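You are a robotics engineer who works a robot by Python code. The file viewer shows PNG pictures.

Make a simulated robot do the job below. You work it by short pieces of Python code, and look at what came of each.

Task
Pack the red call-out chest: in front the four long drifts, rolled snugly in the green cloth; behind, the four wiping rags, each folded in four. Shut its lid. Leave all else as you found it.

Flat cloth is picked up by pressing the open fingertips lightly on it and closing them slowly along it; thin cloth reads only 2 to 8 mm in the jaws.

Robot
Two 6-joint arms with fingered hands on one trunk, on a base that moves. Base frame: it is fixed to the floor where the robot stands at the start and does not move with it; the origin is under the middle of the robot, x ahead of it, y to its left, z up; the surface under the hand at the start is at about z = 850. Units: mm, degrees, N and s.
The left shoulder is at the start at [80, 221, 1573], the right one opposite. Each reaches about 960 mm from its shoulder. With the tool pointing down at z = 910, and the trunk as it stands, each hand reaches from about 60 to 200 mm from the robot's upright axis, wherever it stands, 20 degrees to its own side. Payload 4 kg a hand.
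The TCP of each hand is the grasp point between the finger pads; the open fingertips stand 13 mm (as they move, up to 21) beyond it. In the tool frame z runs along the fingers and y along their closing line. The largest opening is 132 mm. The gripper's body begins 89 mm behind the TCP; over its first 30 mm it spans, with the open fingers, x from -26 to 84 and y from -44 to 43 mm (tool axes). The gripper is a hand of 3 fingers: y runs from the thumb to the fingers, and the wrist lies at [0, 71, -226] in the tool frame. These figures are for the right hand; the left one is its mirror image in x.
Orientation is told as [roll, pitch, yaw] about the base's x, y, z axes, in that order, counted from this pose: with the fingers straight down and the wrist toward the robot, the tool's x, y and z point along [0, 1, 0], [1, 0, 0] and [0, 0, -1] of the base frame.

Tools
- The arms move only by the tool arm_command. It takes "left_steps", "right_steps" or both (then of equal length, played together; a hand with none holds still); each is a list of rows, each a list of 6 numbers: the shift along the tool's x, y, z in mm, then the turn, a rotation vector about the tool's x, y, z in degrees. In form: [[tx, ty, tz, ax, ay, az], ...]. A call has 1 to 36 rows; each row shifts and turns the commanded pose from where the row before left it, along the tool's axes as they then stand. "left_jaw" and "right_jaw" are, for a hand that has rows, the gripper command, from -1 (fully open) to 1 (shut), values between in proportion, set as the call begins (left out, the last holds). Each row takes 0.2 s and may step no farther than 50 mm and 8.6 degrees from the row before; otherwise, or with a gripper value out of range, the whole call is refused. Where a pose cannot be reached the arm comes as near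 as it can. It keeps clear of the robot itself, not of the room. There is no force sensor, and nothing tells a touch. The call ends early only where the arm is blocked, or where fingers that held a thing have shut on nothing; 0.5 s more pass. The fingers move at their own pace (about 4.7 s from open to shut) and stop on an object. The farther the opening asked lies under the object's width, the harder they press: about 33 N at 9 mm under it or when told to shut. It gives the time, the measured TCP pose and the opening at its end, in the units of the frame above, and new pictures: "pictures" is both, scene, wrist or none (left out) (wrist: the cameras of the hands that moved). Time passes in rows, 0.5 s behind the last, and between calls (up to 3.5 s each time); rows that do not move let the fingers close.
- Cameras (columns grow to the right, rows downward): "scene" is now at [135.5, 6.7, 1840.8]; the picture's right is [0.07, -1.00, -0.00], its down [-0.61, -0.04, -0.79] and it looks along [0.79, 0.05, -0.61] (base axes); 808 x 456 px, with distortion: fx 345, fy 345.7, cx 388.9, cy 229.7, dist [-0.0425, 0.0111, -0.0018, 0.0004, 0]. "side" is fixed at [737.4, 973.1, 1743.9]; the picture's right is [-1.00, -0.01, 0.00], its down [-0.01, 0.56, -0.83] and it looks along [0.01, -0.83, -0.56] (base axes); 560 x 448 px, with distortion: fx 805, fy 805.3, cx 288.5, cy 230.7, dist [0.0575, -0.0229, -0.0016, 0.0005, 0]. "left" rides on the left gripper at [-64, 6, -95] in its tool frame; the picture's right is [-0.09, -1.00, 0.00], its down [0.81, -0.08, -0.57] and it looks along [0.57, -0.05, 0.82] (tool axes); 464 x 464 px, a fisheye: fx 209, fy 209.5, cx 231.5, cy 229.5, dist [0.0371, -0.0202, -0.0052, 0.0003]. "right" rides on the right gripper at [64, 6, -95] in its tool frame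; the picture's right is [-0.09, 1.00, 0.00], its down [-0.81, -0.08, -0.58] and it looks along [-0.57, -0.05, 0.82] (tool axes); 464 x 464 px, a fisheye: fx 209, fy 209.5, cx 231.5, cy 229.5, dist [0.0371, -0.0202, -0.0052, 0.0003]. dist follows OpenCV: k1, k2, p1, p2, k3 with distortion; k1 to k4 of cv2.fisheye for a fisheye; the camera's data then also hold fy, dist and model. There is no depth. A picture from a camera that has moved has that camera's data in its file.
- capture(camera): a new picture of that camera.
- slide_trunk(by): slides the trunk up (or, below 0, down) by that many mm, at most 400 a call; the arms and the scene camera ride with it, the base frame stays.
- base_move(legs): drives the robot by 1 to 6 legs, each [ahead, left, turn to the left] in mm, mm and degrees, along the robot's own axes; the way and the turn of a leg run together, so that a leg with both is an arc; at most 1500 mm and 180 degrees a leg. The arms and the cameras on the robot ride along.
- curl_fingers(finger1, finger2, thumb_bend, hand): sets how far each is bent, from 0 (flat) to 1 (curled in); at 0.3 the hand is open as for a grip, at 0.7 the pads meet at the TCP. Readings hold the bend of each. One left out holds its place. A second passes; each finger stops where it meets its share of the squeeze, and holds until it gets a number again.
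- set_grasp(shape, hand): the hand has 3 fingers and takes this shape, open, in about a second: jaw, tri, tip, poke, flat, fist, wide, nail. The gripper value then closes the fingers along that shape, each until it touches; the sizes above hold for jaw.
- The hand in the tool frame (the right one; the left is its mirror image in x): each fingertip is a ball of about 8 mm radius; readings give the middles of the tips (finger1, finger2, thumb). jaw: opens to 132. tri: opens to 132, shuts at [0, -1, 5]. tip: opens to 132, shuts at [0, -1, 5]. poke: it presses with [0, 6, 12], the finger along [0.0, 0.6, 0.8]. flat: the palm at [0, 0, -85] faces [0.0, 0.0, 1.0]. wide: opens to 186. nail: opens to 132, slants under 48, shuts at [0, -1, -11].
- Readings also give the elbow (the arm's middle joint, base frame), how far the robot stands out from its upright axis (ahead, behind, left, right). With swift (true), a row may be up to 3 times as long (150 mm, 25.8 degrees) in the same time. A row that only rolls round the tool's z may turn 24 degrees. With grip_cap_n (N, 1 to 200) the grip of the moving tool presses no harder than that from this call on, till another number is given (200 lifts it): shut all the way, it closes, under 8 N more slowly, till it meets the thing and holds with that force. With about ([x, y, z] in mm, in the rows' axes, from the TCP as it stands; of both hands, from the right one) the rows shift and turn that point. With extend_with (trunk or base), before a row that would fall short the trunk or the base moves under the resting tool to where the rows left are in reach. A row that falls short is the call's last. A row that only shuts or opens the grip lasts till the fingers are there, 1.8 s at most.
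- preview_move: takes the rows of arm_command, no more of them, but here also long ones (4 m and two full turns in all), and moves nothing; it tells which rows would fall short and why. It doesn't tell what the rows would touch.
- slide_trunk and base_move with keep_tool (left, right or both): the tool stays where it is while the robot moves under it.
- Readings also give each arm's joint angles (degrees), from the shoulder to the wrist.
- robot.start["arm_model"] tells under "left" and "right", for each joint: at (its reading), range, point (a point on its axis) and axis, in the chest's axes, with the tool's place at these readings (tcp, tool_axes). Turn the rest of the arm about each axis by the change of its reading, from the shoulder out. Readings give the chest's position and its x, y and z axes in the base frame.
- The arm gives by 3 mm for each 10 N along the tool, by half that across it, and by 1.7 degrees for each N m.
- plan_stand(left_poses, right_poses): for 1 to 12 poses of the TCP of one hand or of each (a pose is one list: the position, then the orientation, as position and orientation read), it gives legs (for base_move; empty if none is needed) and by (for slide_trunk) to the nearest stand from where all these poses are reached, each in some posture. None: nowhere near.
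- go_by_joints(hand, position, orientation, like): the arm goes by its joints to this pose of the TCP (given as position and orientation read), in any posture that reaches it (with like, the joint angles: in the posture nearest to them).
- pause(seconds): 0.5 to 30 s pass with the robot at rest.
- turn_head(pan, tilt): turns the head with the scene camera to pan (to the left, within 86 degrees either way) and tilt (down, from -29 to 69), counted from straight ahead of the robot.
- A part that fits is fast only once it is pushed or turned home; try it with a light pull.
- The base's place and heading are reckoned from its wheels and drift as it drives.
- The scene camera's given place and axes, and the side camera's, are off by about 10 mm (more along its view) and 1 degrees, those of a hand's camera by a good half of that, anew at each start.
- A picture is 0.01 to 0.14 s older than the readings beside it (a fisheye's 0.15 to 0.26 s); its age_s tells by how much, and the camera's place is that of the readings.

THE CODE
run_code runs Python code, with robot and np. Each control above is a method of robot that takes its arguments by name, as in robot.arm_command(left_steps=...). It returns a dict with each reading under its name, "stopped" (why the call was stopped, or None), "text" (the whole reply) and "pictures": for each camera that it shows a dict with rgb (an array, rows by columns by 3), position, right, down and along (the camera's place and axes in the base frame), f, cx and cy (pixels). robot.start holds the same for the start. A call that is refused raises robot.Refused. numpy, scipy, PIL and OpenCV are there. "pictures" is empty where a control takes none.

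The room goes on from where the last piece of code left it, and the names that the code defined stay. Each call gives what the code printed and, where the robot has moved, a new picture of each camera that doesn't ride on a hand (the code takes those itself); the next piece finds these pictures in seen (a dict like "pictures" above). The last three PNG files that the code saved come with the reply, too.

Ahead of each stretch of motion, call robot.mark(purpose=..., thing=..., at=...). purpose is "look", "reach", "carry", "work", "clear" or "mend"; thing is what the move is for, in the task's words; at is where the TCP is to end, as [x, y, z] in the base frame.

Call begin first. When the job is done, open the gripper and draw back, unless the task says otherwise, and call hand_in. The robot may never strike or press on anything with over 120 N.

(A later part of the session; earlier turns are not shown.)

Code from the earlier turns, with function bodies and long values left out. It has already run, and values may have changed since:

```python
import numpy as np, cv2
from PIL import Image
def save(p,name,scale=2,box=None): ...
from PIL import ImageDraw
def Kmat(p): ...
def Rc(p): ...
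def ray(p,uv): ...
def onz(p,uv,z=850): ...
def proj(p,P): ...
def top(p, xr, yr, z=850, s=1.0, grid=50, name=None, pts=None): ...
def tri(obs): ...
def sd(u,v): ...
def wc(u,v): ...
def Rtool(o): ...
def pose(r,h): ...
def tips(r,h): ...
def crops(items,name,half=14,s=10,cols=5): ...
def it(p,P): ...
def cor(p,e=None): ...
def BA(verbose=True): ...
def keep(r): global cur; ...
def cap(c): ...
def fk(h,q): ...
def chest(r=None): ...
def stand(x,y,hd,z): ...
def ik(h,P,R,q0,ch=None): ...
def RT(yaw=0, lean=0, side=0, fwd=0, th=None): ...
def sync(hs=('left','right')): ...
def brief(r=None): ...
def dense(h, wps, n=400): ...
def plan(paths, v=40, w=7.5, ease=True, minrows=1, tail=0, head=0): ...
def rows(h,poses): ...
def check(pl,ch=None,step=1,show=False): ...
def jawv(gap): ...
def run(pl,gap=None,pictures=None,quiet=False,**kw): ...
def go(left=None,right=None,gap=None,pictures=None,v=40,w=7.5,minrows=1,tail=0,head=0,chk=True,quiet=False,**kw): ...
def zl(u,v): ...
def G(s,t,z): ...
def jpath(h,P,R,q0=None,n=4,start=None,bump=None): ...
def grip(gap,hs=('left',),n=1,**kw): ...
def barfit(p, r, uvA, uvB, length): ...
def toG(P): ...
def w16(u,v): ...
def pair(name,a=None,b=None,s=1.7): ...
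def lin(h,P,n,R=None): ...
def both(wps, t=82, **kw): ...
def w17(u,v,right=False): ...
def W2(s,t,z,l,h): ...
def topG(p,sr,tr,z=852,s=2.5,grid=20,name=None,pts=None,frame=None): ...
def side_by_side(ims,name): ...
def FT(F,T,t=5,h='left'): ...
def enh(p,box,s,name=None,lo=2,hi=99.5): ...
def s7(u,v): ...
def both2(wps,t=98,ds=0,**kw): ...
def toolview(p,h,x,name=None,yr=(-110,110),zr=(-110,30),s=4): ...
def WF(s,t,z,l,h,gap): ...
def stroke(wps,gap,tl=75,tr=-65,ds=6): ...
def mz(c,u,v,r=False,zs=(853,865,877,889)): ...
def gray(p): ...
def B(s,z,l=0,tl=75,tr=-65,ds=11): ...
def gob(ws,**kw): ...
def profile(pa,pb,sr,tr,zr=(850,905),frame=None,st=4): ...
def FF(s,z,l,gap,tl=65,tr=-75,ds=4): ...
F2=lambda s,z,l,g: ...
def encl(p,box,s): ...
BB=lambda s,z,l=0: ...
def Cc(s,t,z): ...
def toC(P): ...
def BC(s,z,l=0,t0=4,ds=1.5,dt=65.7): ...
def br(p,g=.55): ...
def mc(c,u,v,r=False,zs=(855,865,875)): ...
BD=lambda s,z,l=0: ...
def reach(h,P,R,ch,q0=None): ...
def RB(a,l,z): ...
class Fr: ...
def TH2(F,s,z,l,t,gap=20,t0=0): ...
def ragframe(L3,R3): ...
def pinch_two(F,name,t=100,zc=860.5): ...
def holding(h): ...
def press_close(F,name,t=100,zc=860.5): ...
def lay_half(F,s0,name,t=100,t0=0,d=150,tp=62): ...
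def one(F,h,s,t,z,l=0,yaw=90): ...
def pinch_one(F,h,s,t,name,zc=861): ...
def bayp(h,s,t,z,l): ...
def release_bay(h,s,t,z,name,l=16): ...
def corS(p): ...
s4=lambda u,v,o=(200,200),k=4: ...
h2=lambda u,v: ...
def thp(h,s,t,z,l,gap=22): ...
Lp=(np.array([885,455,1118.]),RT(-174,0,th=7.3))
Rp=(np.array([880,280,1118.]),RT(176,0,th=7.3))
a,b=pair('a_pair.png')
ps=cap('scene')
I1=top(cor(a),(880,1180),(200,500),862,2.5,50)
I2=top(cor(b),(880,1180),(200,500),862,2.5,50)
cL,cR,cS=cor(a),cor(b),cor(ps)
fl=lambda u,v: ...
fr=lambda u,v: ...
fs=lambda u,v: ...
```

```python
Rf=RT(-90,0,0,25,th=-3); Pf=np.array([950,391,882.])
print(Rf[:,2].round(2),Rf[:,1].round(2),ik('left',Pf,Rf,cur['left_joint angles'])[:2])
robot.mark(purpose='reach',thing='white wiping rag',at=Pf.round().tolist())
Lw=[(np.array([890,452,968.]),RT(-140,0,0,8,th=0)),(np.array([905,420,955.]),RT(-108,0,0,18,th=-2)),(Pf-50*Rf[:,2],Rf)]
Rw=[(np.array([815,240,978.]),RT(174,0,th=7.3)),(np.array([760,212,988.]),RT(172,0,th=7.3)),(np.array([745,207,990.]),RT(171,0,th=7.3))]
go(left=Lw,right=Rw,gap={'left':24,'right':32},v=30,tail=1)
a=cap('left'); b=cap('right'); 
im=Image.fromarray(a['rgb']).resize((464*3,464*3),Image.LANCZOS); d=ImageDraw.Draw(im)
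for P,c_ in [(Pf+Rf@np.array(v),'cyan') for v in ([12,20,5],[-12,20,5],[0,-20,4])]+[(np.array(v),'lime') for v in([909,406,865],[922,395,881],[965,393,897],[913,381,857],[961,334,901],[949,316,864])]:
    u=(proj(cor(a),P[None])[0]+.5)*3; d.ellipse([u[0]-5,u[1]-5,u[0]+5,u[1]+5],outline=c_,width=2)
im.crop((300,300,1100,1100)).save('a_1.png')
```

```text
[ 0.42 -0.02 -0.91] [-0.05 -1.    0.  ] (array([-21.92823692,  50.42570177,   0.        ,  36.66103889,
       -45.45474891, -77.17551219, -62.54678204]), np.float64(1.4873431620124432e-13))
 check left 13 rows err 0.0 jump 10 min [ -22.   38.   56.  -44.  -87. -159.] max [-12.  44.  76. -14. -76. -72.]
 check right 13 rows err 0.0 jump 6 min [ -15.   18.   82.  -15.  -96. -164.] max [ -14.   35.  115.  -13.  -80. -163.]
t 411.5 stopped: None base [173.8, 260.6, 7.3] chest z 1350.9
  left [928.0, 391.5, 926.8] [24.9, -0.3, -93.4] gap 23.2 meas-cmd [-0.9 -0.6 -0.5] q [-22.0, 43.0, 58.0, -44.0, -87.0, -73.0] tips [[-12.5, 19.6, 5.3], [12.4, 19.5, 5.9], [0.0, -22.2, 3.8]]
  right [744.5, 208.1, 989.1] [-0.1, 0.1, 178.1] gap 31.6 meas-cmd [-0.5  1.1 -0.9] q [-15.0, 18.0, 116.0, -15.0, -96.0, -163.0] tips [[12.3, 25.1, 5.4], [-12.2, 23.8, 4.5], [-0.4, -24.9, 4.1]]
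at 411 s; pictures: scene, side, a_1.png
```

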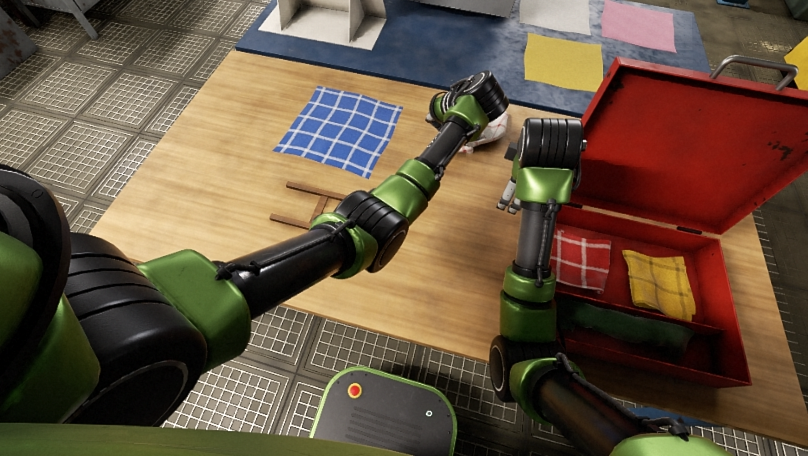

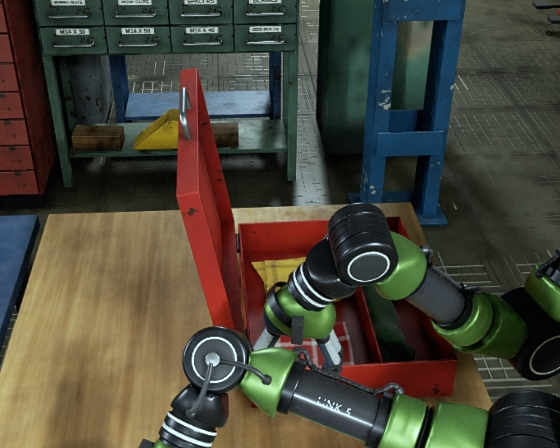

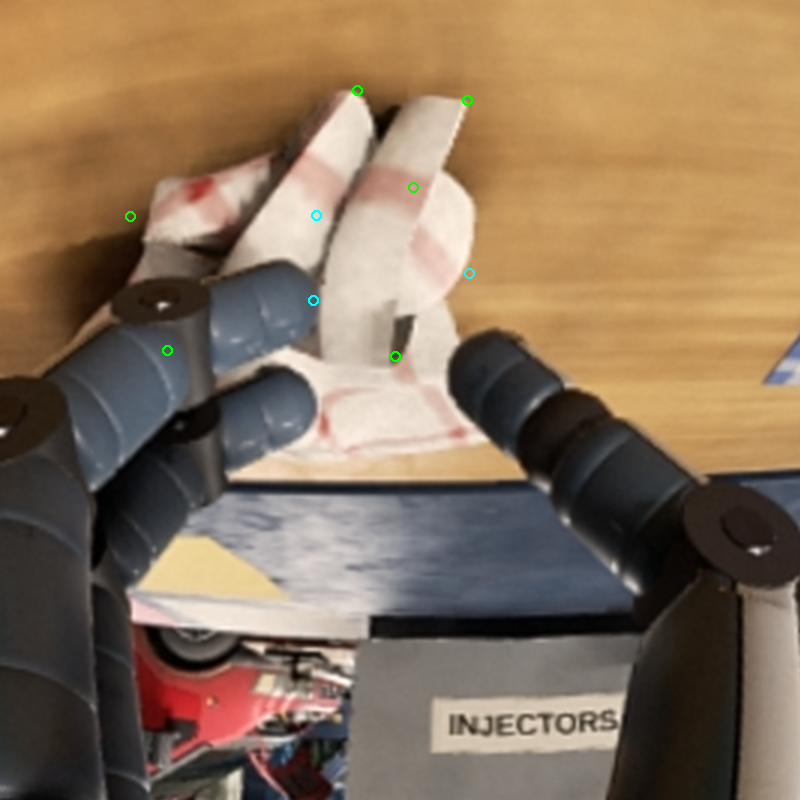

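```python
Pf=np.array([951,390,884.])
go(left=[(Pf,Rf)],v=12,quiet=True)
robot.mark(purpose='work',thing='white wiping rag',at=Pf.round().tolist())
grip(0,('left',),n=7,grip_cap_n=15); print(holding('left'))
a=cap('left'); save(a,'a_1.png',3,box=(100,100,367,367)); b=cap('right'); save(b,'a_2.png',2)
```

```text
check left 6 rows err 0.0 jump 5 min [-22.  45.  36. -45. -86. -71.] max [-22.  51.  54. -44. -77. -63.]
t 416.7 stopped: None base [173.8, 260.6, 7.3] chest z 1350.9
  left [951.2, 389.8, 883.7] [24.8, -0.3, -93.4] gap 0.0 meas-cmd [ 0.2 -0.2 -0.3] q [-22.0, 49.0, 40.0, -45.0, -78.0, -64.0] tips [[-12.3, 4.4, 5.9], [12.6, 3.9, 6.0], [-0.1, -7.5, 5.2]]
  right [744.5, 208.1, 989.1] [-0.1, 0.1, 178.1] gap 31.6 meas-cmd [-0.5  1.1 -0.9] q [-15.0, 18.0, 116.0, -15.0, -96.0, -163.0] tips [[12.3, 25.1, 5.4], [-12.2, 23.8, 4.5], [-0.4, -24.9, 4.1]]
11.65
at 417 s; pictures: scene, side, a_1.png, a_2.png
```

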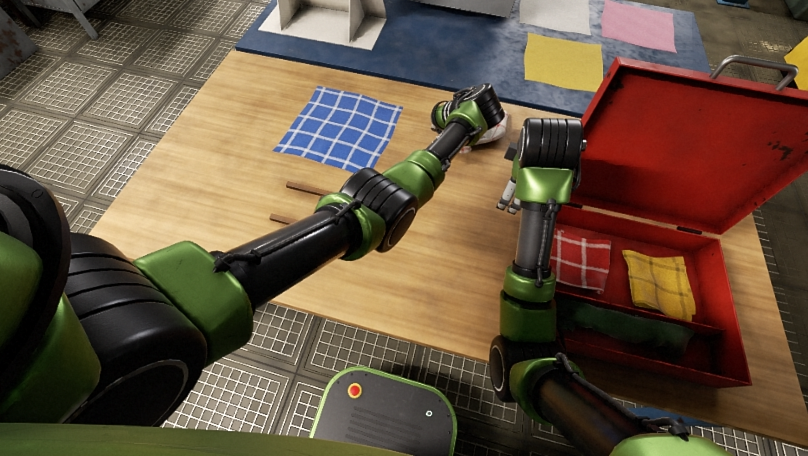

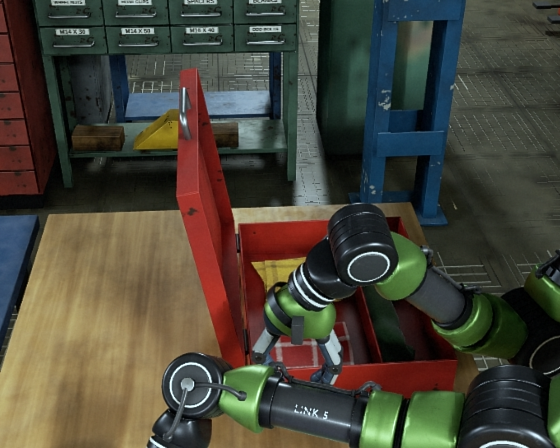

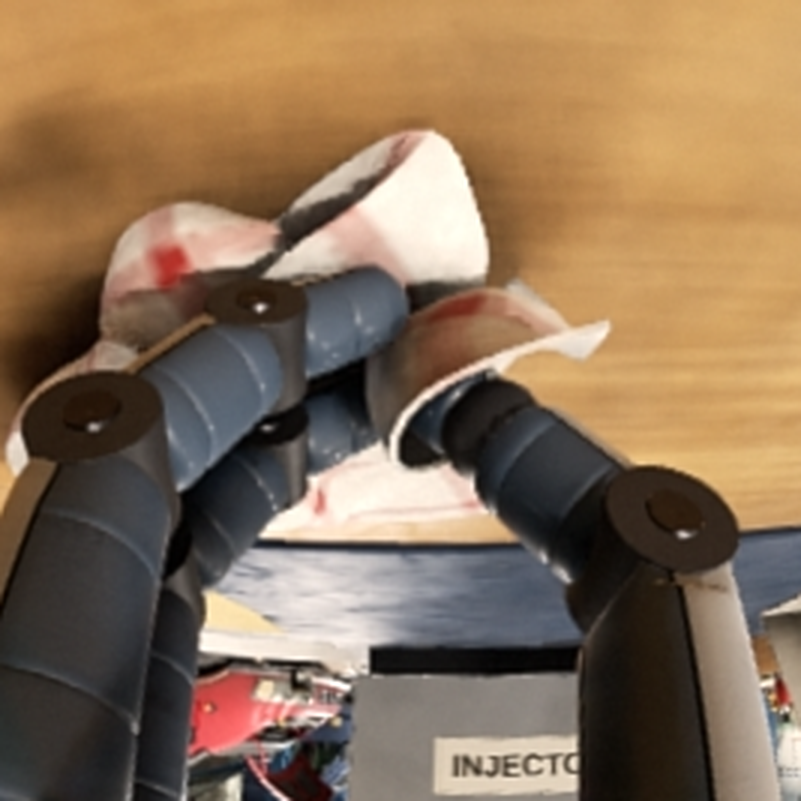

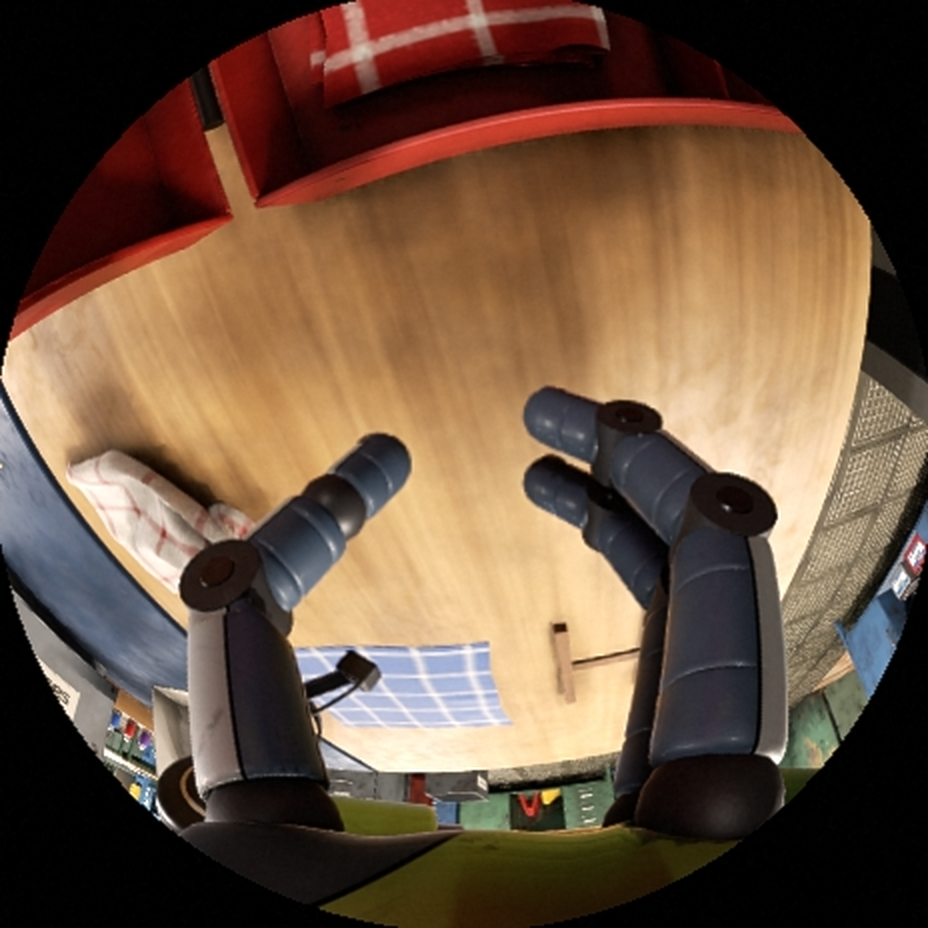

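```python
robot.mark(purpose='work',thing='white wiping rag',at=[915,478,905])
Lw=[(np.array([943,405,897.]),RT(-110,0,0,20,th=-2)),(np.array([930,438,905.]),RT(-140,0,0,10,th=0)),(np.array([915,478,905.]),RT(-173,0,0,0,th=4))]
Rw=[(np.array([760,215,988.]),RT(172,0,th=7.3)),(np.array([830,250,965.]),RT(174,0,th=7.3)),(np.array([925,292,935.]),RT(176,0,th=5))]
go(left=Lw,right=Rw,v=22,w=7,tail=1); print(holding('left'))
a,b=pair('a_pair.png'); ps=cap('scene'); save(ps,'a_3.png',8,box=(400,80,530,190))
top(cor(b),(860,1180),(200,520),862,3,50,'a_t2.png')
```

```text
check left 14 rows err 0.0 jump 9 min [ -22.   42.   39.  -46.  -77. -165.] max [-10.  50.  59. -10. -62. -67.]
 check right 14 rows err 0.0 jump 8 min [ -15.   19.   62.  -15.  -96. -164.] max [ -14.   44.  115.  -13.  -68. -158.]
t 419.9 stopped: None base [173.7, 260.6, 7.3] chest z 1350.9
  left [914.9, 478.5, 905.0] [0.4, -0.1, -169.5] gap 0.0 meas-cmd [-0.1  0.5  0. ] q [-10.0, 42.0, 60.0, -9.0, -63.0, -166.0] tips [[-11.8, 3.1, 5.2], [12.6, 3.9, 6.0], [0.0, -6.3, 5.3]]
  right [925.1, 292.6, 934.0] [-0.1, -0.1, -179.1] gap 31.6 meas-cmd [ 0.1  0.6 -1. ] q [-15.0, 43.0, 64.0, -15.0, -69.0, -158.0] tips [[12.3, 25.1, 5.4], [-12.2, 23.8, 4.5], [-0.4, -24.9, 4.1]]
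9.8
at 420 s; pictures: scene, side, a_pair.png, a_3.png, a_t2.png
```

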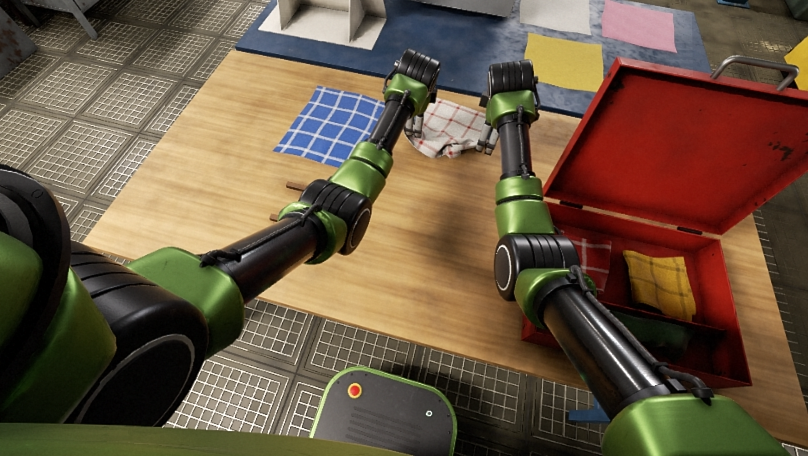

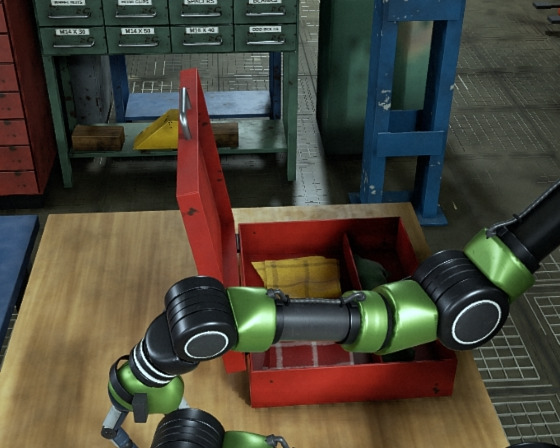

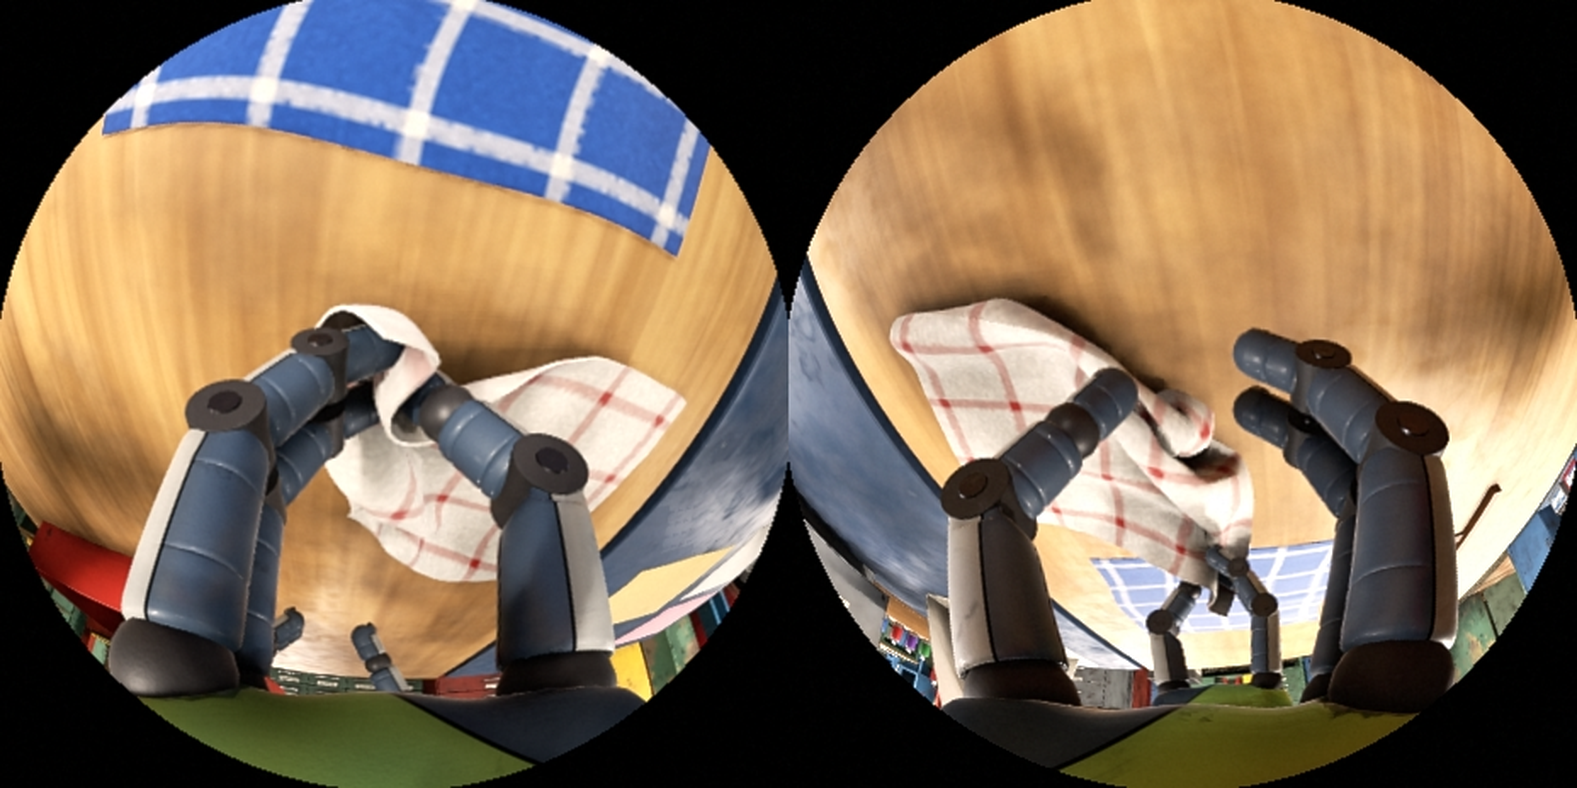

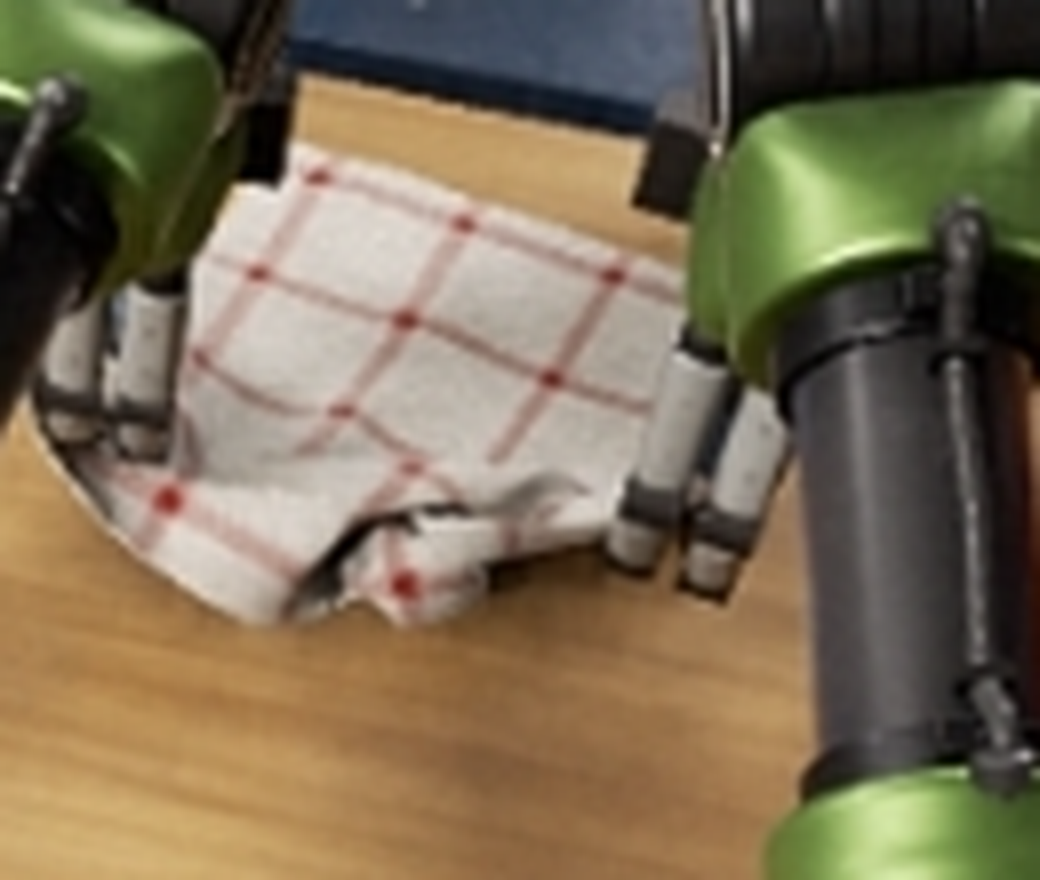

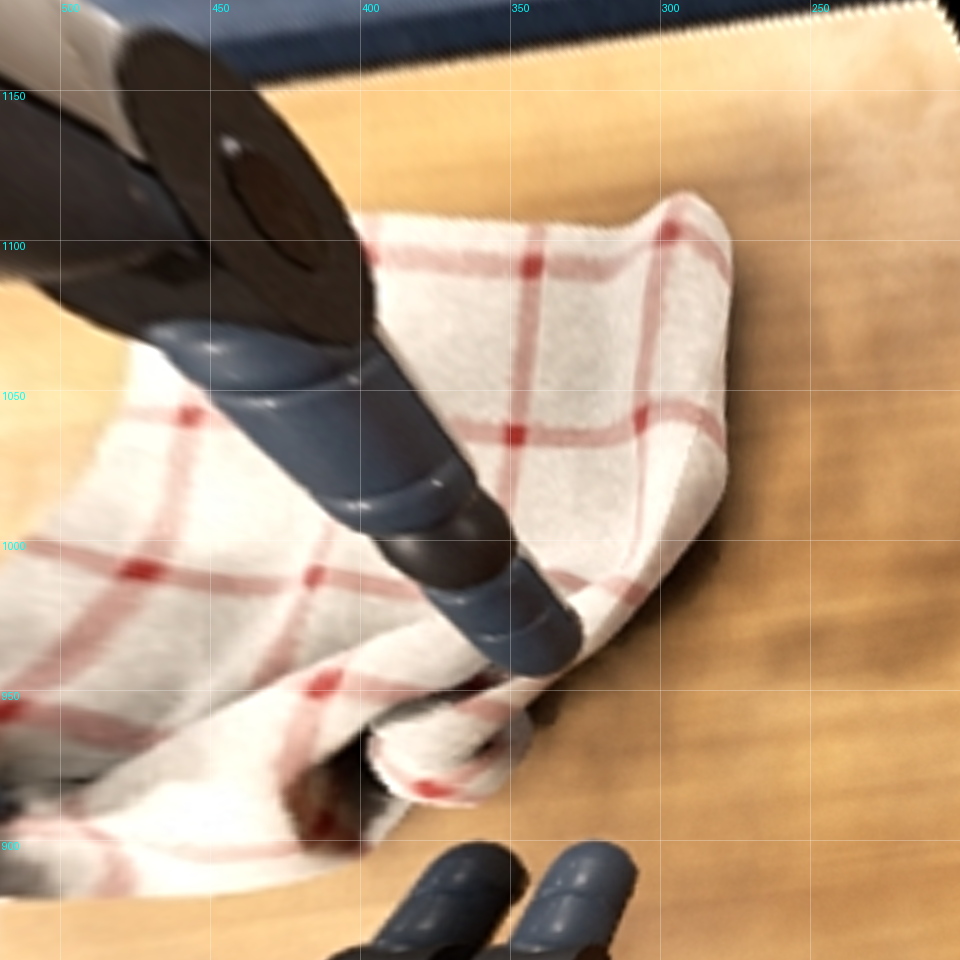

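```python
save(b,'a_2.png',10,box=(175,205,285,315))
save(a,'a_1.png',10,box=(180,235,290,345))
save(ps,'a_3.png',20,box=(430,132,482,166))
```

```text
at 420 s; pictures: a_2.png, a_1.png, a_3.png
```

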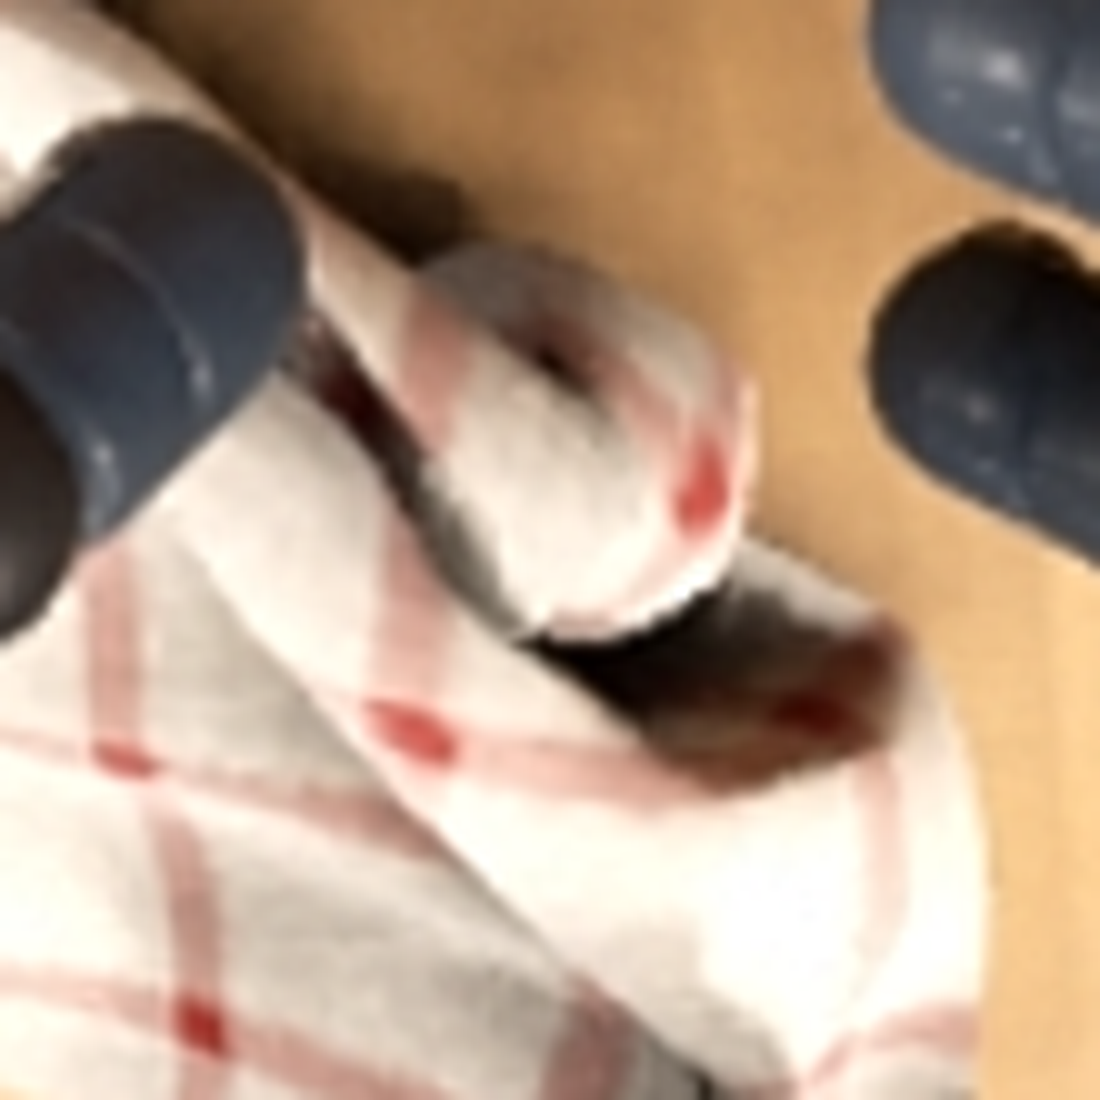

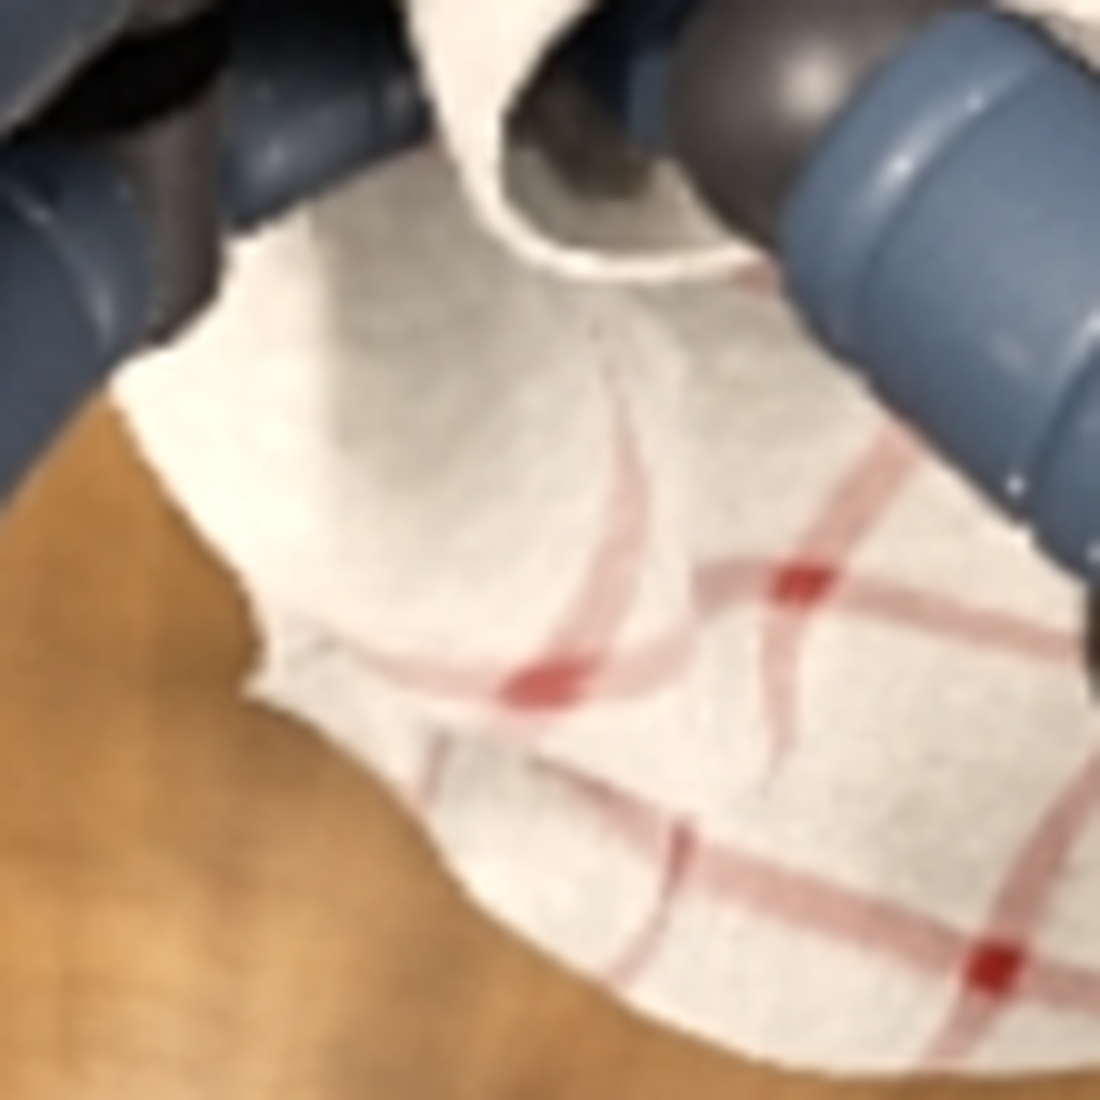

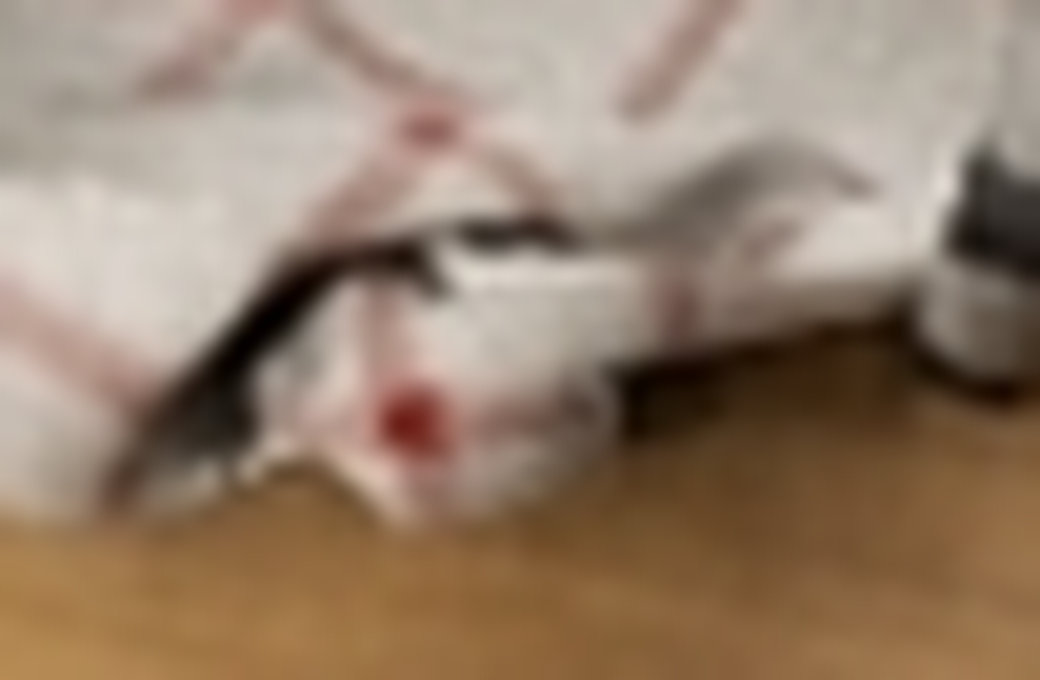

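```python
cL,cR,cS=cor(a),cor(b),cor(ps)
fr=lambda u,v:s4(u,v,(175,205),10); fl=lambda u,v:s4(u,v,(180,235),10); fs=lambda u,v:s4(u,v,(430,132),20)
for n,o in [('cross',[(cR,fr(700,490)),(cS,fs(412,425))]),('rim near',[(cR,fr(752,400)),(cS,fs(400,522))]),('rim near L',[(cR,fr(752,400)),(cL,fl(243,690))]),
            ('rim top',[(cR,fr(520,635)),(cS,fs(425,245))]),('hole',[(cR,fr(545,355)),(cS,fs(575,410))]),
            ('stripe on ridge',[(cR,fr(432,370)),(cS,fs(680,305))]),('cross3/4',[(cR,fr(410,735)),(cS,fs(430,128)),(cL,fl(545,688))]),
            ('line3 edge',[(cR,fr(890,640)),(cS,fs(115,500))]),('rim left',[(cR,fr(735,570)),(cS,fs(305,445))]),('rim right',[(cR,fr(480,240)),(cS,fs(610,430))])]:
    P,e=tri(o); print(n,P.round(1),e)
```

```text
cross [917.  372.2 865.9] [array([ 0. , -0.1]), array([-0., -0.])]
rim near [910.6 369.9 854.3] [array([ 0.1, -0.3]), array([-0. , -0.1])]
rim near L [916.4 355.2 873.2] [array([-4.8,  0.7]), array([-4.4, -0.7])]
rim top [935.9 378.8 878.9] [array([ 0.1, -0.1]), array([-0., -0.])]
hole [931.  353.6 864.2] [array([ 0.6, -1. ]), array([-0.2, -0.4])]
stripe on ridge [940.8 344.4 878.2] [array([ 0.3, -0.5]), array([-0.1, -0.2])]
cross3/4 [946.8 383.7 887.2] [array([ 0.6, -0.3]), array([-0.2,  0.3]), array([1.2, 1. ])]
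line3 edge [895.5 405.8 857.2] [array([-0.1,  0.2]), array([0. , 0.1])]
rim left [912.7 385.8 862.1] [array([ 0.7, -1.3]), array([-0.2, -0.6])]
rim right [937.9 348.1 853.6] [array([-0.1,  0.2]), array([0. , 0.1])]
at 420 s; pictures: none, as the robot has not moved
```

```python
for sd in(-14,14):
    R=RT(-173,0,sd,0,th=4); print(sd,(np.array([915,478,905.])+R@[0,71,-226]).round(), ik('left',[915,478,905.],R,cur['left_joint angles'])[:2])
Rr=RT(180,0,th=0); print(ik('right',[914,365,861.],Rr,cur['right_joint angles']))
```

```text
-14 [ 856.  411. 1124.] (array([ -14.42571695,   46.22153687,    0.        ,   50.90747387,
        -25.03213563,  -62.8409432 , -162.35090564]), np.float64(1.3660236682619173e-13))
14 [ 835.  518. 1124.] (array([  -4.73251035,   40.70241732,    0.        ,   61.02040672,
          5.86938414,  -60.13076473, -167.42804509]), np.float64(1.5274295431881693e-11))
(array([ -21.57045045,   48.67535701,    0.        ,   40.06772682,
        -22.36798282,  -54.56527362, -143.68605154]), np.float64(1.9928845331428642e-11), array([ 544.4971568 ,  200.44521963, 1132.00046892]), array([ 843.19770085,  365.14635431, 1086.51510937]))
at 420 s; pictures: none, as the robot has not moved
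```

```python
def marks(p,pts,name,k=3,box=(100,100,367,367)):
    im=Image.fromarray(p['rgb']).resize((p['rgb'].shape[1]*k,p['rgb'].shape[0]*k),Image.LANCZOS); d=ImageDraw.Draw(im)
    for P in pts:
        u=(proj(cor(p),np.array(P,float)[None])[0]+.5)*k; d.ellipse([u[0]-5,u[1]-5,u[0]+5,u[1]+5],outline='cyan',width=2)
    im.crop([v*k for v in box]).save(name)
Pr=np.array([913,365,861.])
robot.mark(purpose='reach',thing='white wiping rag',at=Pr.round().tolist())
RL=RT(-173,0,14,0,th=4)
go(left=[(np.array([915,478,905.]),RT(-173,0,10,0,th=4)),(np.array([915,478,905.]),RL)],right=[(np.array([917,340,922.]),RT(179,0,th=2)),(Pr+[0,0,36],Rr)],gap={'right':26},v=20,tail=1)
b=cap('right'); marks(b,[[935,365,872],[891,353,852],[891,377,852]],'a_2.png',4,(130,130,330,330))
```

```text
check left 7 rows err 0.0 jump 4 min [  -9.   41.   59.   -8.  -62. -167.] max [  -5.   43.   61.    6.  -60. -165.]
 check right 7 rows err 0.0 jump 4 min [ -22.   44.   48.  -21.  -68. -157.] max [ -16.   48.   61.  -15.  -61. -147.]
t 422.3 stopped: None base [173.8, 260.6, 7.3] chest z 1350.9
  left [915.0, 478.6, 904.8] [14.1, -0.2, -169.4] gap 0.0 meas-cmd [ 0.   0.6 -0.2] q [-5.0, 40.0, 63.0, 6.0, -61.0, -168.0] tips [[-11.8, 3.1, 5.2], [12.6, 3.9, 6.0], [0.0, -6.3, 5.3]]
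  right [913.5, 365.9, 896.0] [-0.2, 0.2, -180.0] gap 25.8 meas-cmd [ 0.5  0.9 -1. ] q [-22.0, 46.0, 51.0, -21.0, -62.0, -147.0] tips [[12.5, 21.6, 5.2], [-12.5, 21.4, 5.2], [-0.7, -21.4, 4.1]]
at 422 s; pictures: scene, side, a_2.png
```

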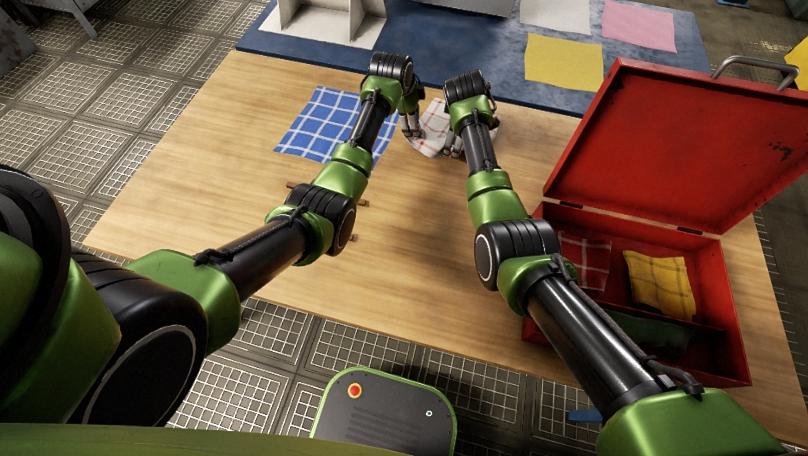

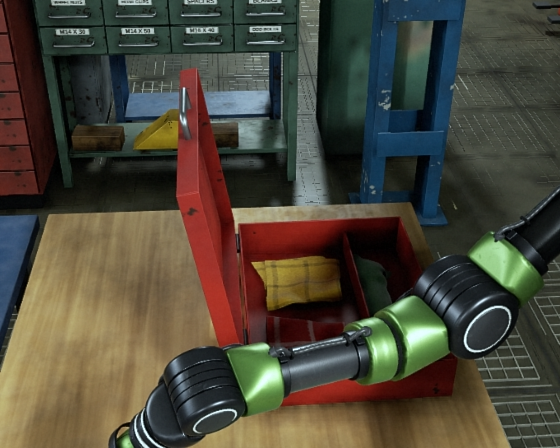

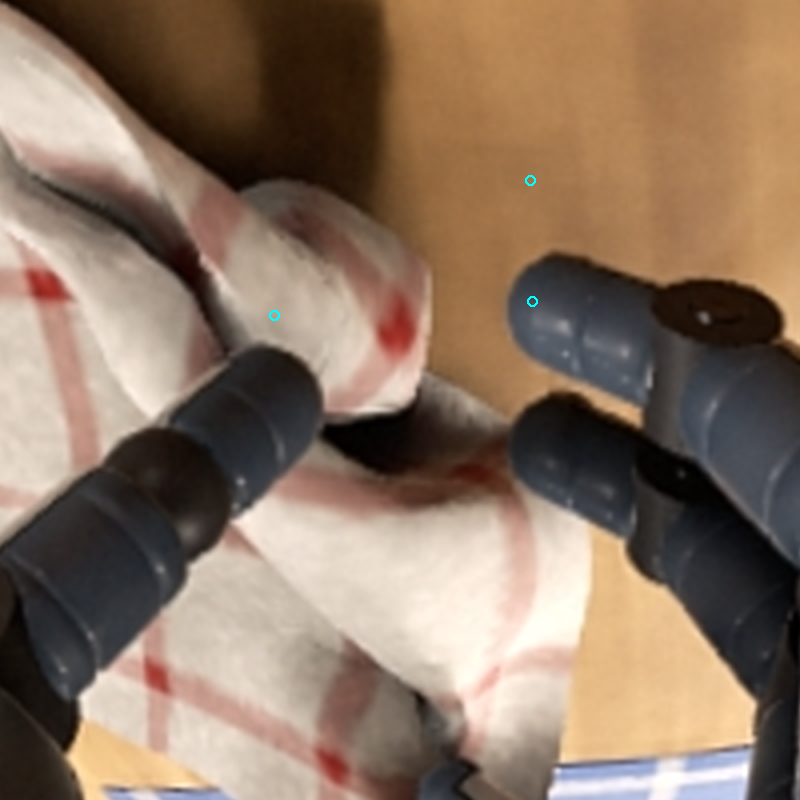

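```python
go(right=[(np.array([914,366,874.]),Rr),(np.array([914,366,862.]),Rr)],v=8,quiet=True); print(cur['right_position'])
robot.mark(purpose='work',thing='white wiping rag',at=[914,366,862])
grip(0,('right',),n=8,grip_cap_n=15); print(holding('right'))
b=cap('right'); marks(b,[],'a_2.png',4,(130,130,330,330))
```

```text
check right 6 rows err 0.0 jump 3 min [ -22.   48.   40.  -22.  -60. -146.] max [ -22.   49.   47.  -21.  -55. -144.]
[916.4, 366.5, 867.3]
t 427.2 stopped: None base [173.8, 260.6, 7.3] chest z 1350.9
  left [914.9, 477.8, 904.7] [14.1, -0.2, -169.4] gap 0.0 meas-cmd [-0.1 -0.2 -0.3] q [-5.0, 40.0, 63.0, 6.0, -61.0, -168.0] tips [[-11.8, 3.1, 5.2], [12.6, 3.9, 6.0], [0.0, -6.3, 5.3]]
  right [914.8, 367.2, 864.1] [-0.2, 0.4, -180.0] gap 0.0 meas-cmd [0.8 1.2 2.1] q [-22.0, 47.0, 44.0, -22.0, -56.0, -144.0] tips [[11.6, -1.0, 2.9], [-12.2, -0.2, 2.9], [0.4, -8.5, 2.1]]
7.9
at 428 s; pictures: scene, side, a_2.png
```

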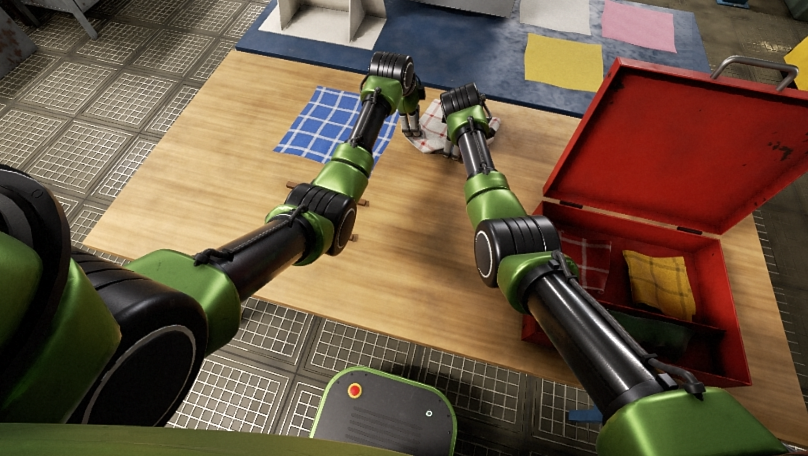

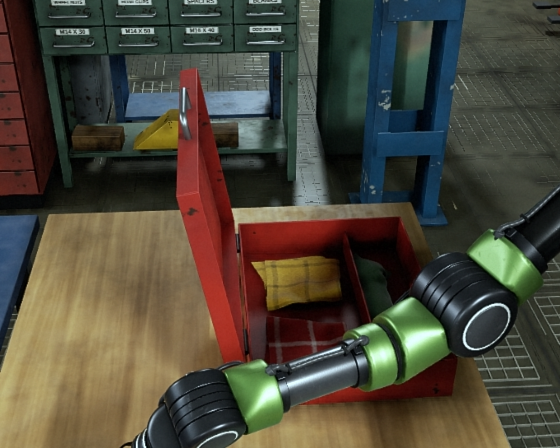

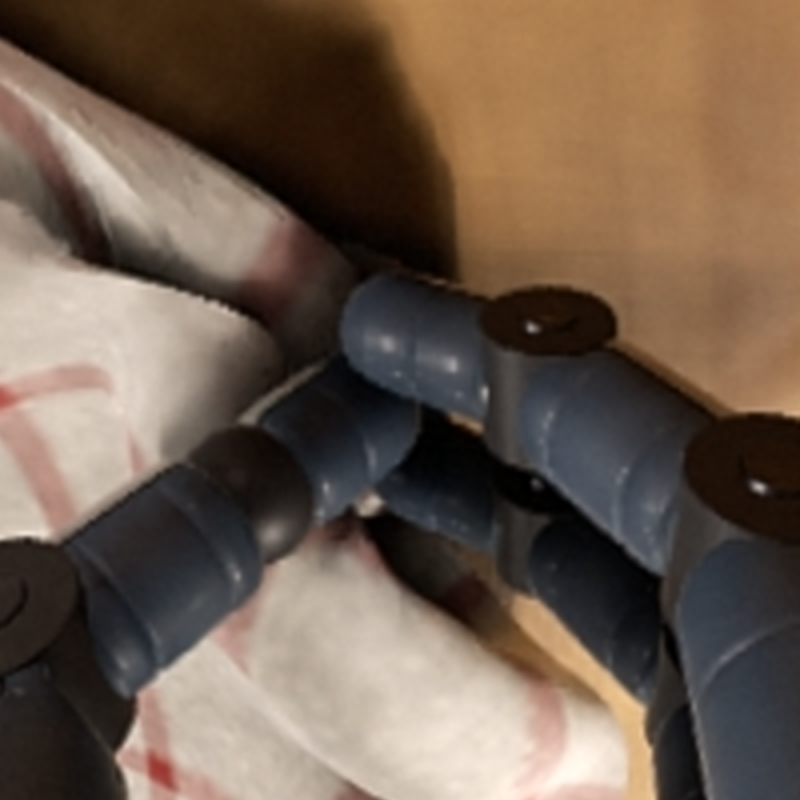

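```python
robot.mark(purpose='mend',thing='white wiping rag',at=[850,440,1140])
x,y,hd=cur['robot x, y, heading']
Lw=[(np.array([915,476,925.]),RT(-173,0,12,0,th=4)),(np.array([895,465,965.]),RT(-173,0,6,0,th=4)),(np.array([850,445,1020.]),RT(-175,0,0,0,th=5))]
Rw=[(np.array([910,358,892.]),Rr),(np.array([880,295,925.]),RT(178,0,th=3)),(np.array([842,245,935.]),RT(176,0,th=5))]
go(left=Lw,right=Rw,gap={'right':55},v=25,quiet=True)
keep(robot.slide_trunk(by=125)); sync(); brief(); print(holding('left'))
a,b=pair('a_pair.png'); ps=cap('scene'); save(ps,'a_3.png',6,box=(370,80,540,250)); pd=cap('side')
```

```text
check left 9 rows err 0.0 jump 5 min [ -13.   38.   62.  -10.  -86. -167.] max [  -5.   42.   87.    5.  -61. -166.]
 check right 9 rows err 0.0 jump 8 min [ -21.   28.   44.  -22.  -79. -162.] max [ -14.   48.   89.  -13.  -57. -145.]
t 433.7 stopped: None base [173.7, 260.6, 7.3] chest z 1475.6
  left [850.0, 445.1, 1143.6] [0.1, -0.1, -170.2] gap 0.0 meas-cmd [0. 0. 0.] q [-13.0, 38.0, 88.0, -10.0, -87.0, -167.0] tips [[-11.8, 3.1, 5.2], [12.6, 3.9, 6.0], [0.0, -6.3, 5.3]]
  right [841.8, 245.4, 1058.0] [-0.1, 0.0, -179.2] gap 54.6 meas-cmd [0. 0. 0.] q [-14.0, 27.0, 90.0, -13.0, -80.0, -162.0] tips [[12.2, 35.3, 4.8], [-12.3, 34.9, 5.5], [-0.2, -36.7, 3.8]]
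9.8
at 436 s; pictures: scene, side, a_pair.png, a_3.png
```

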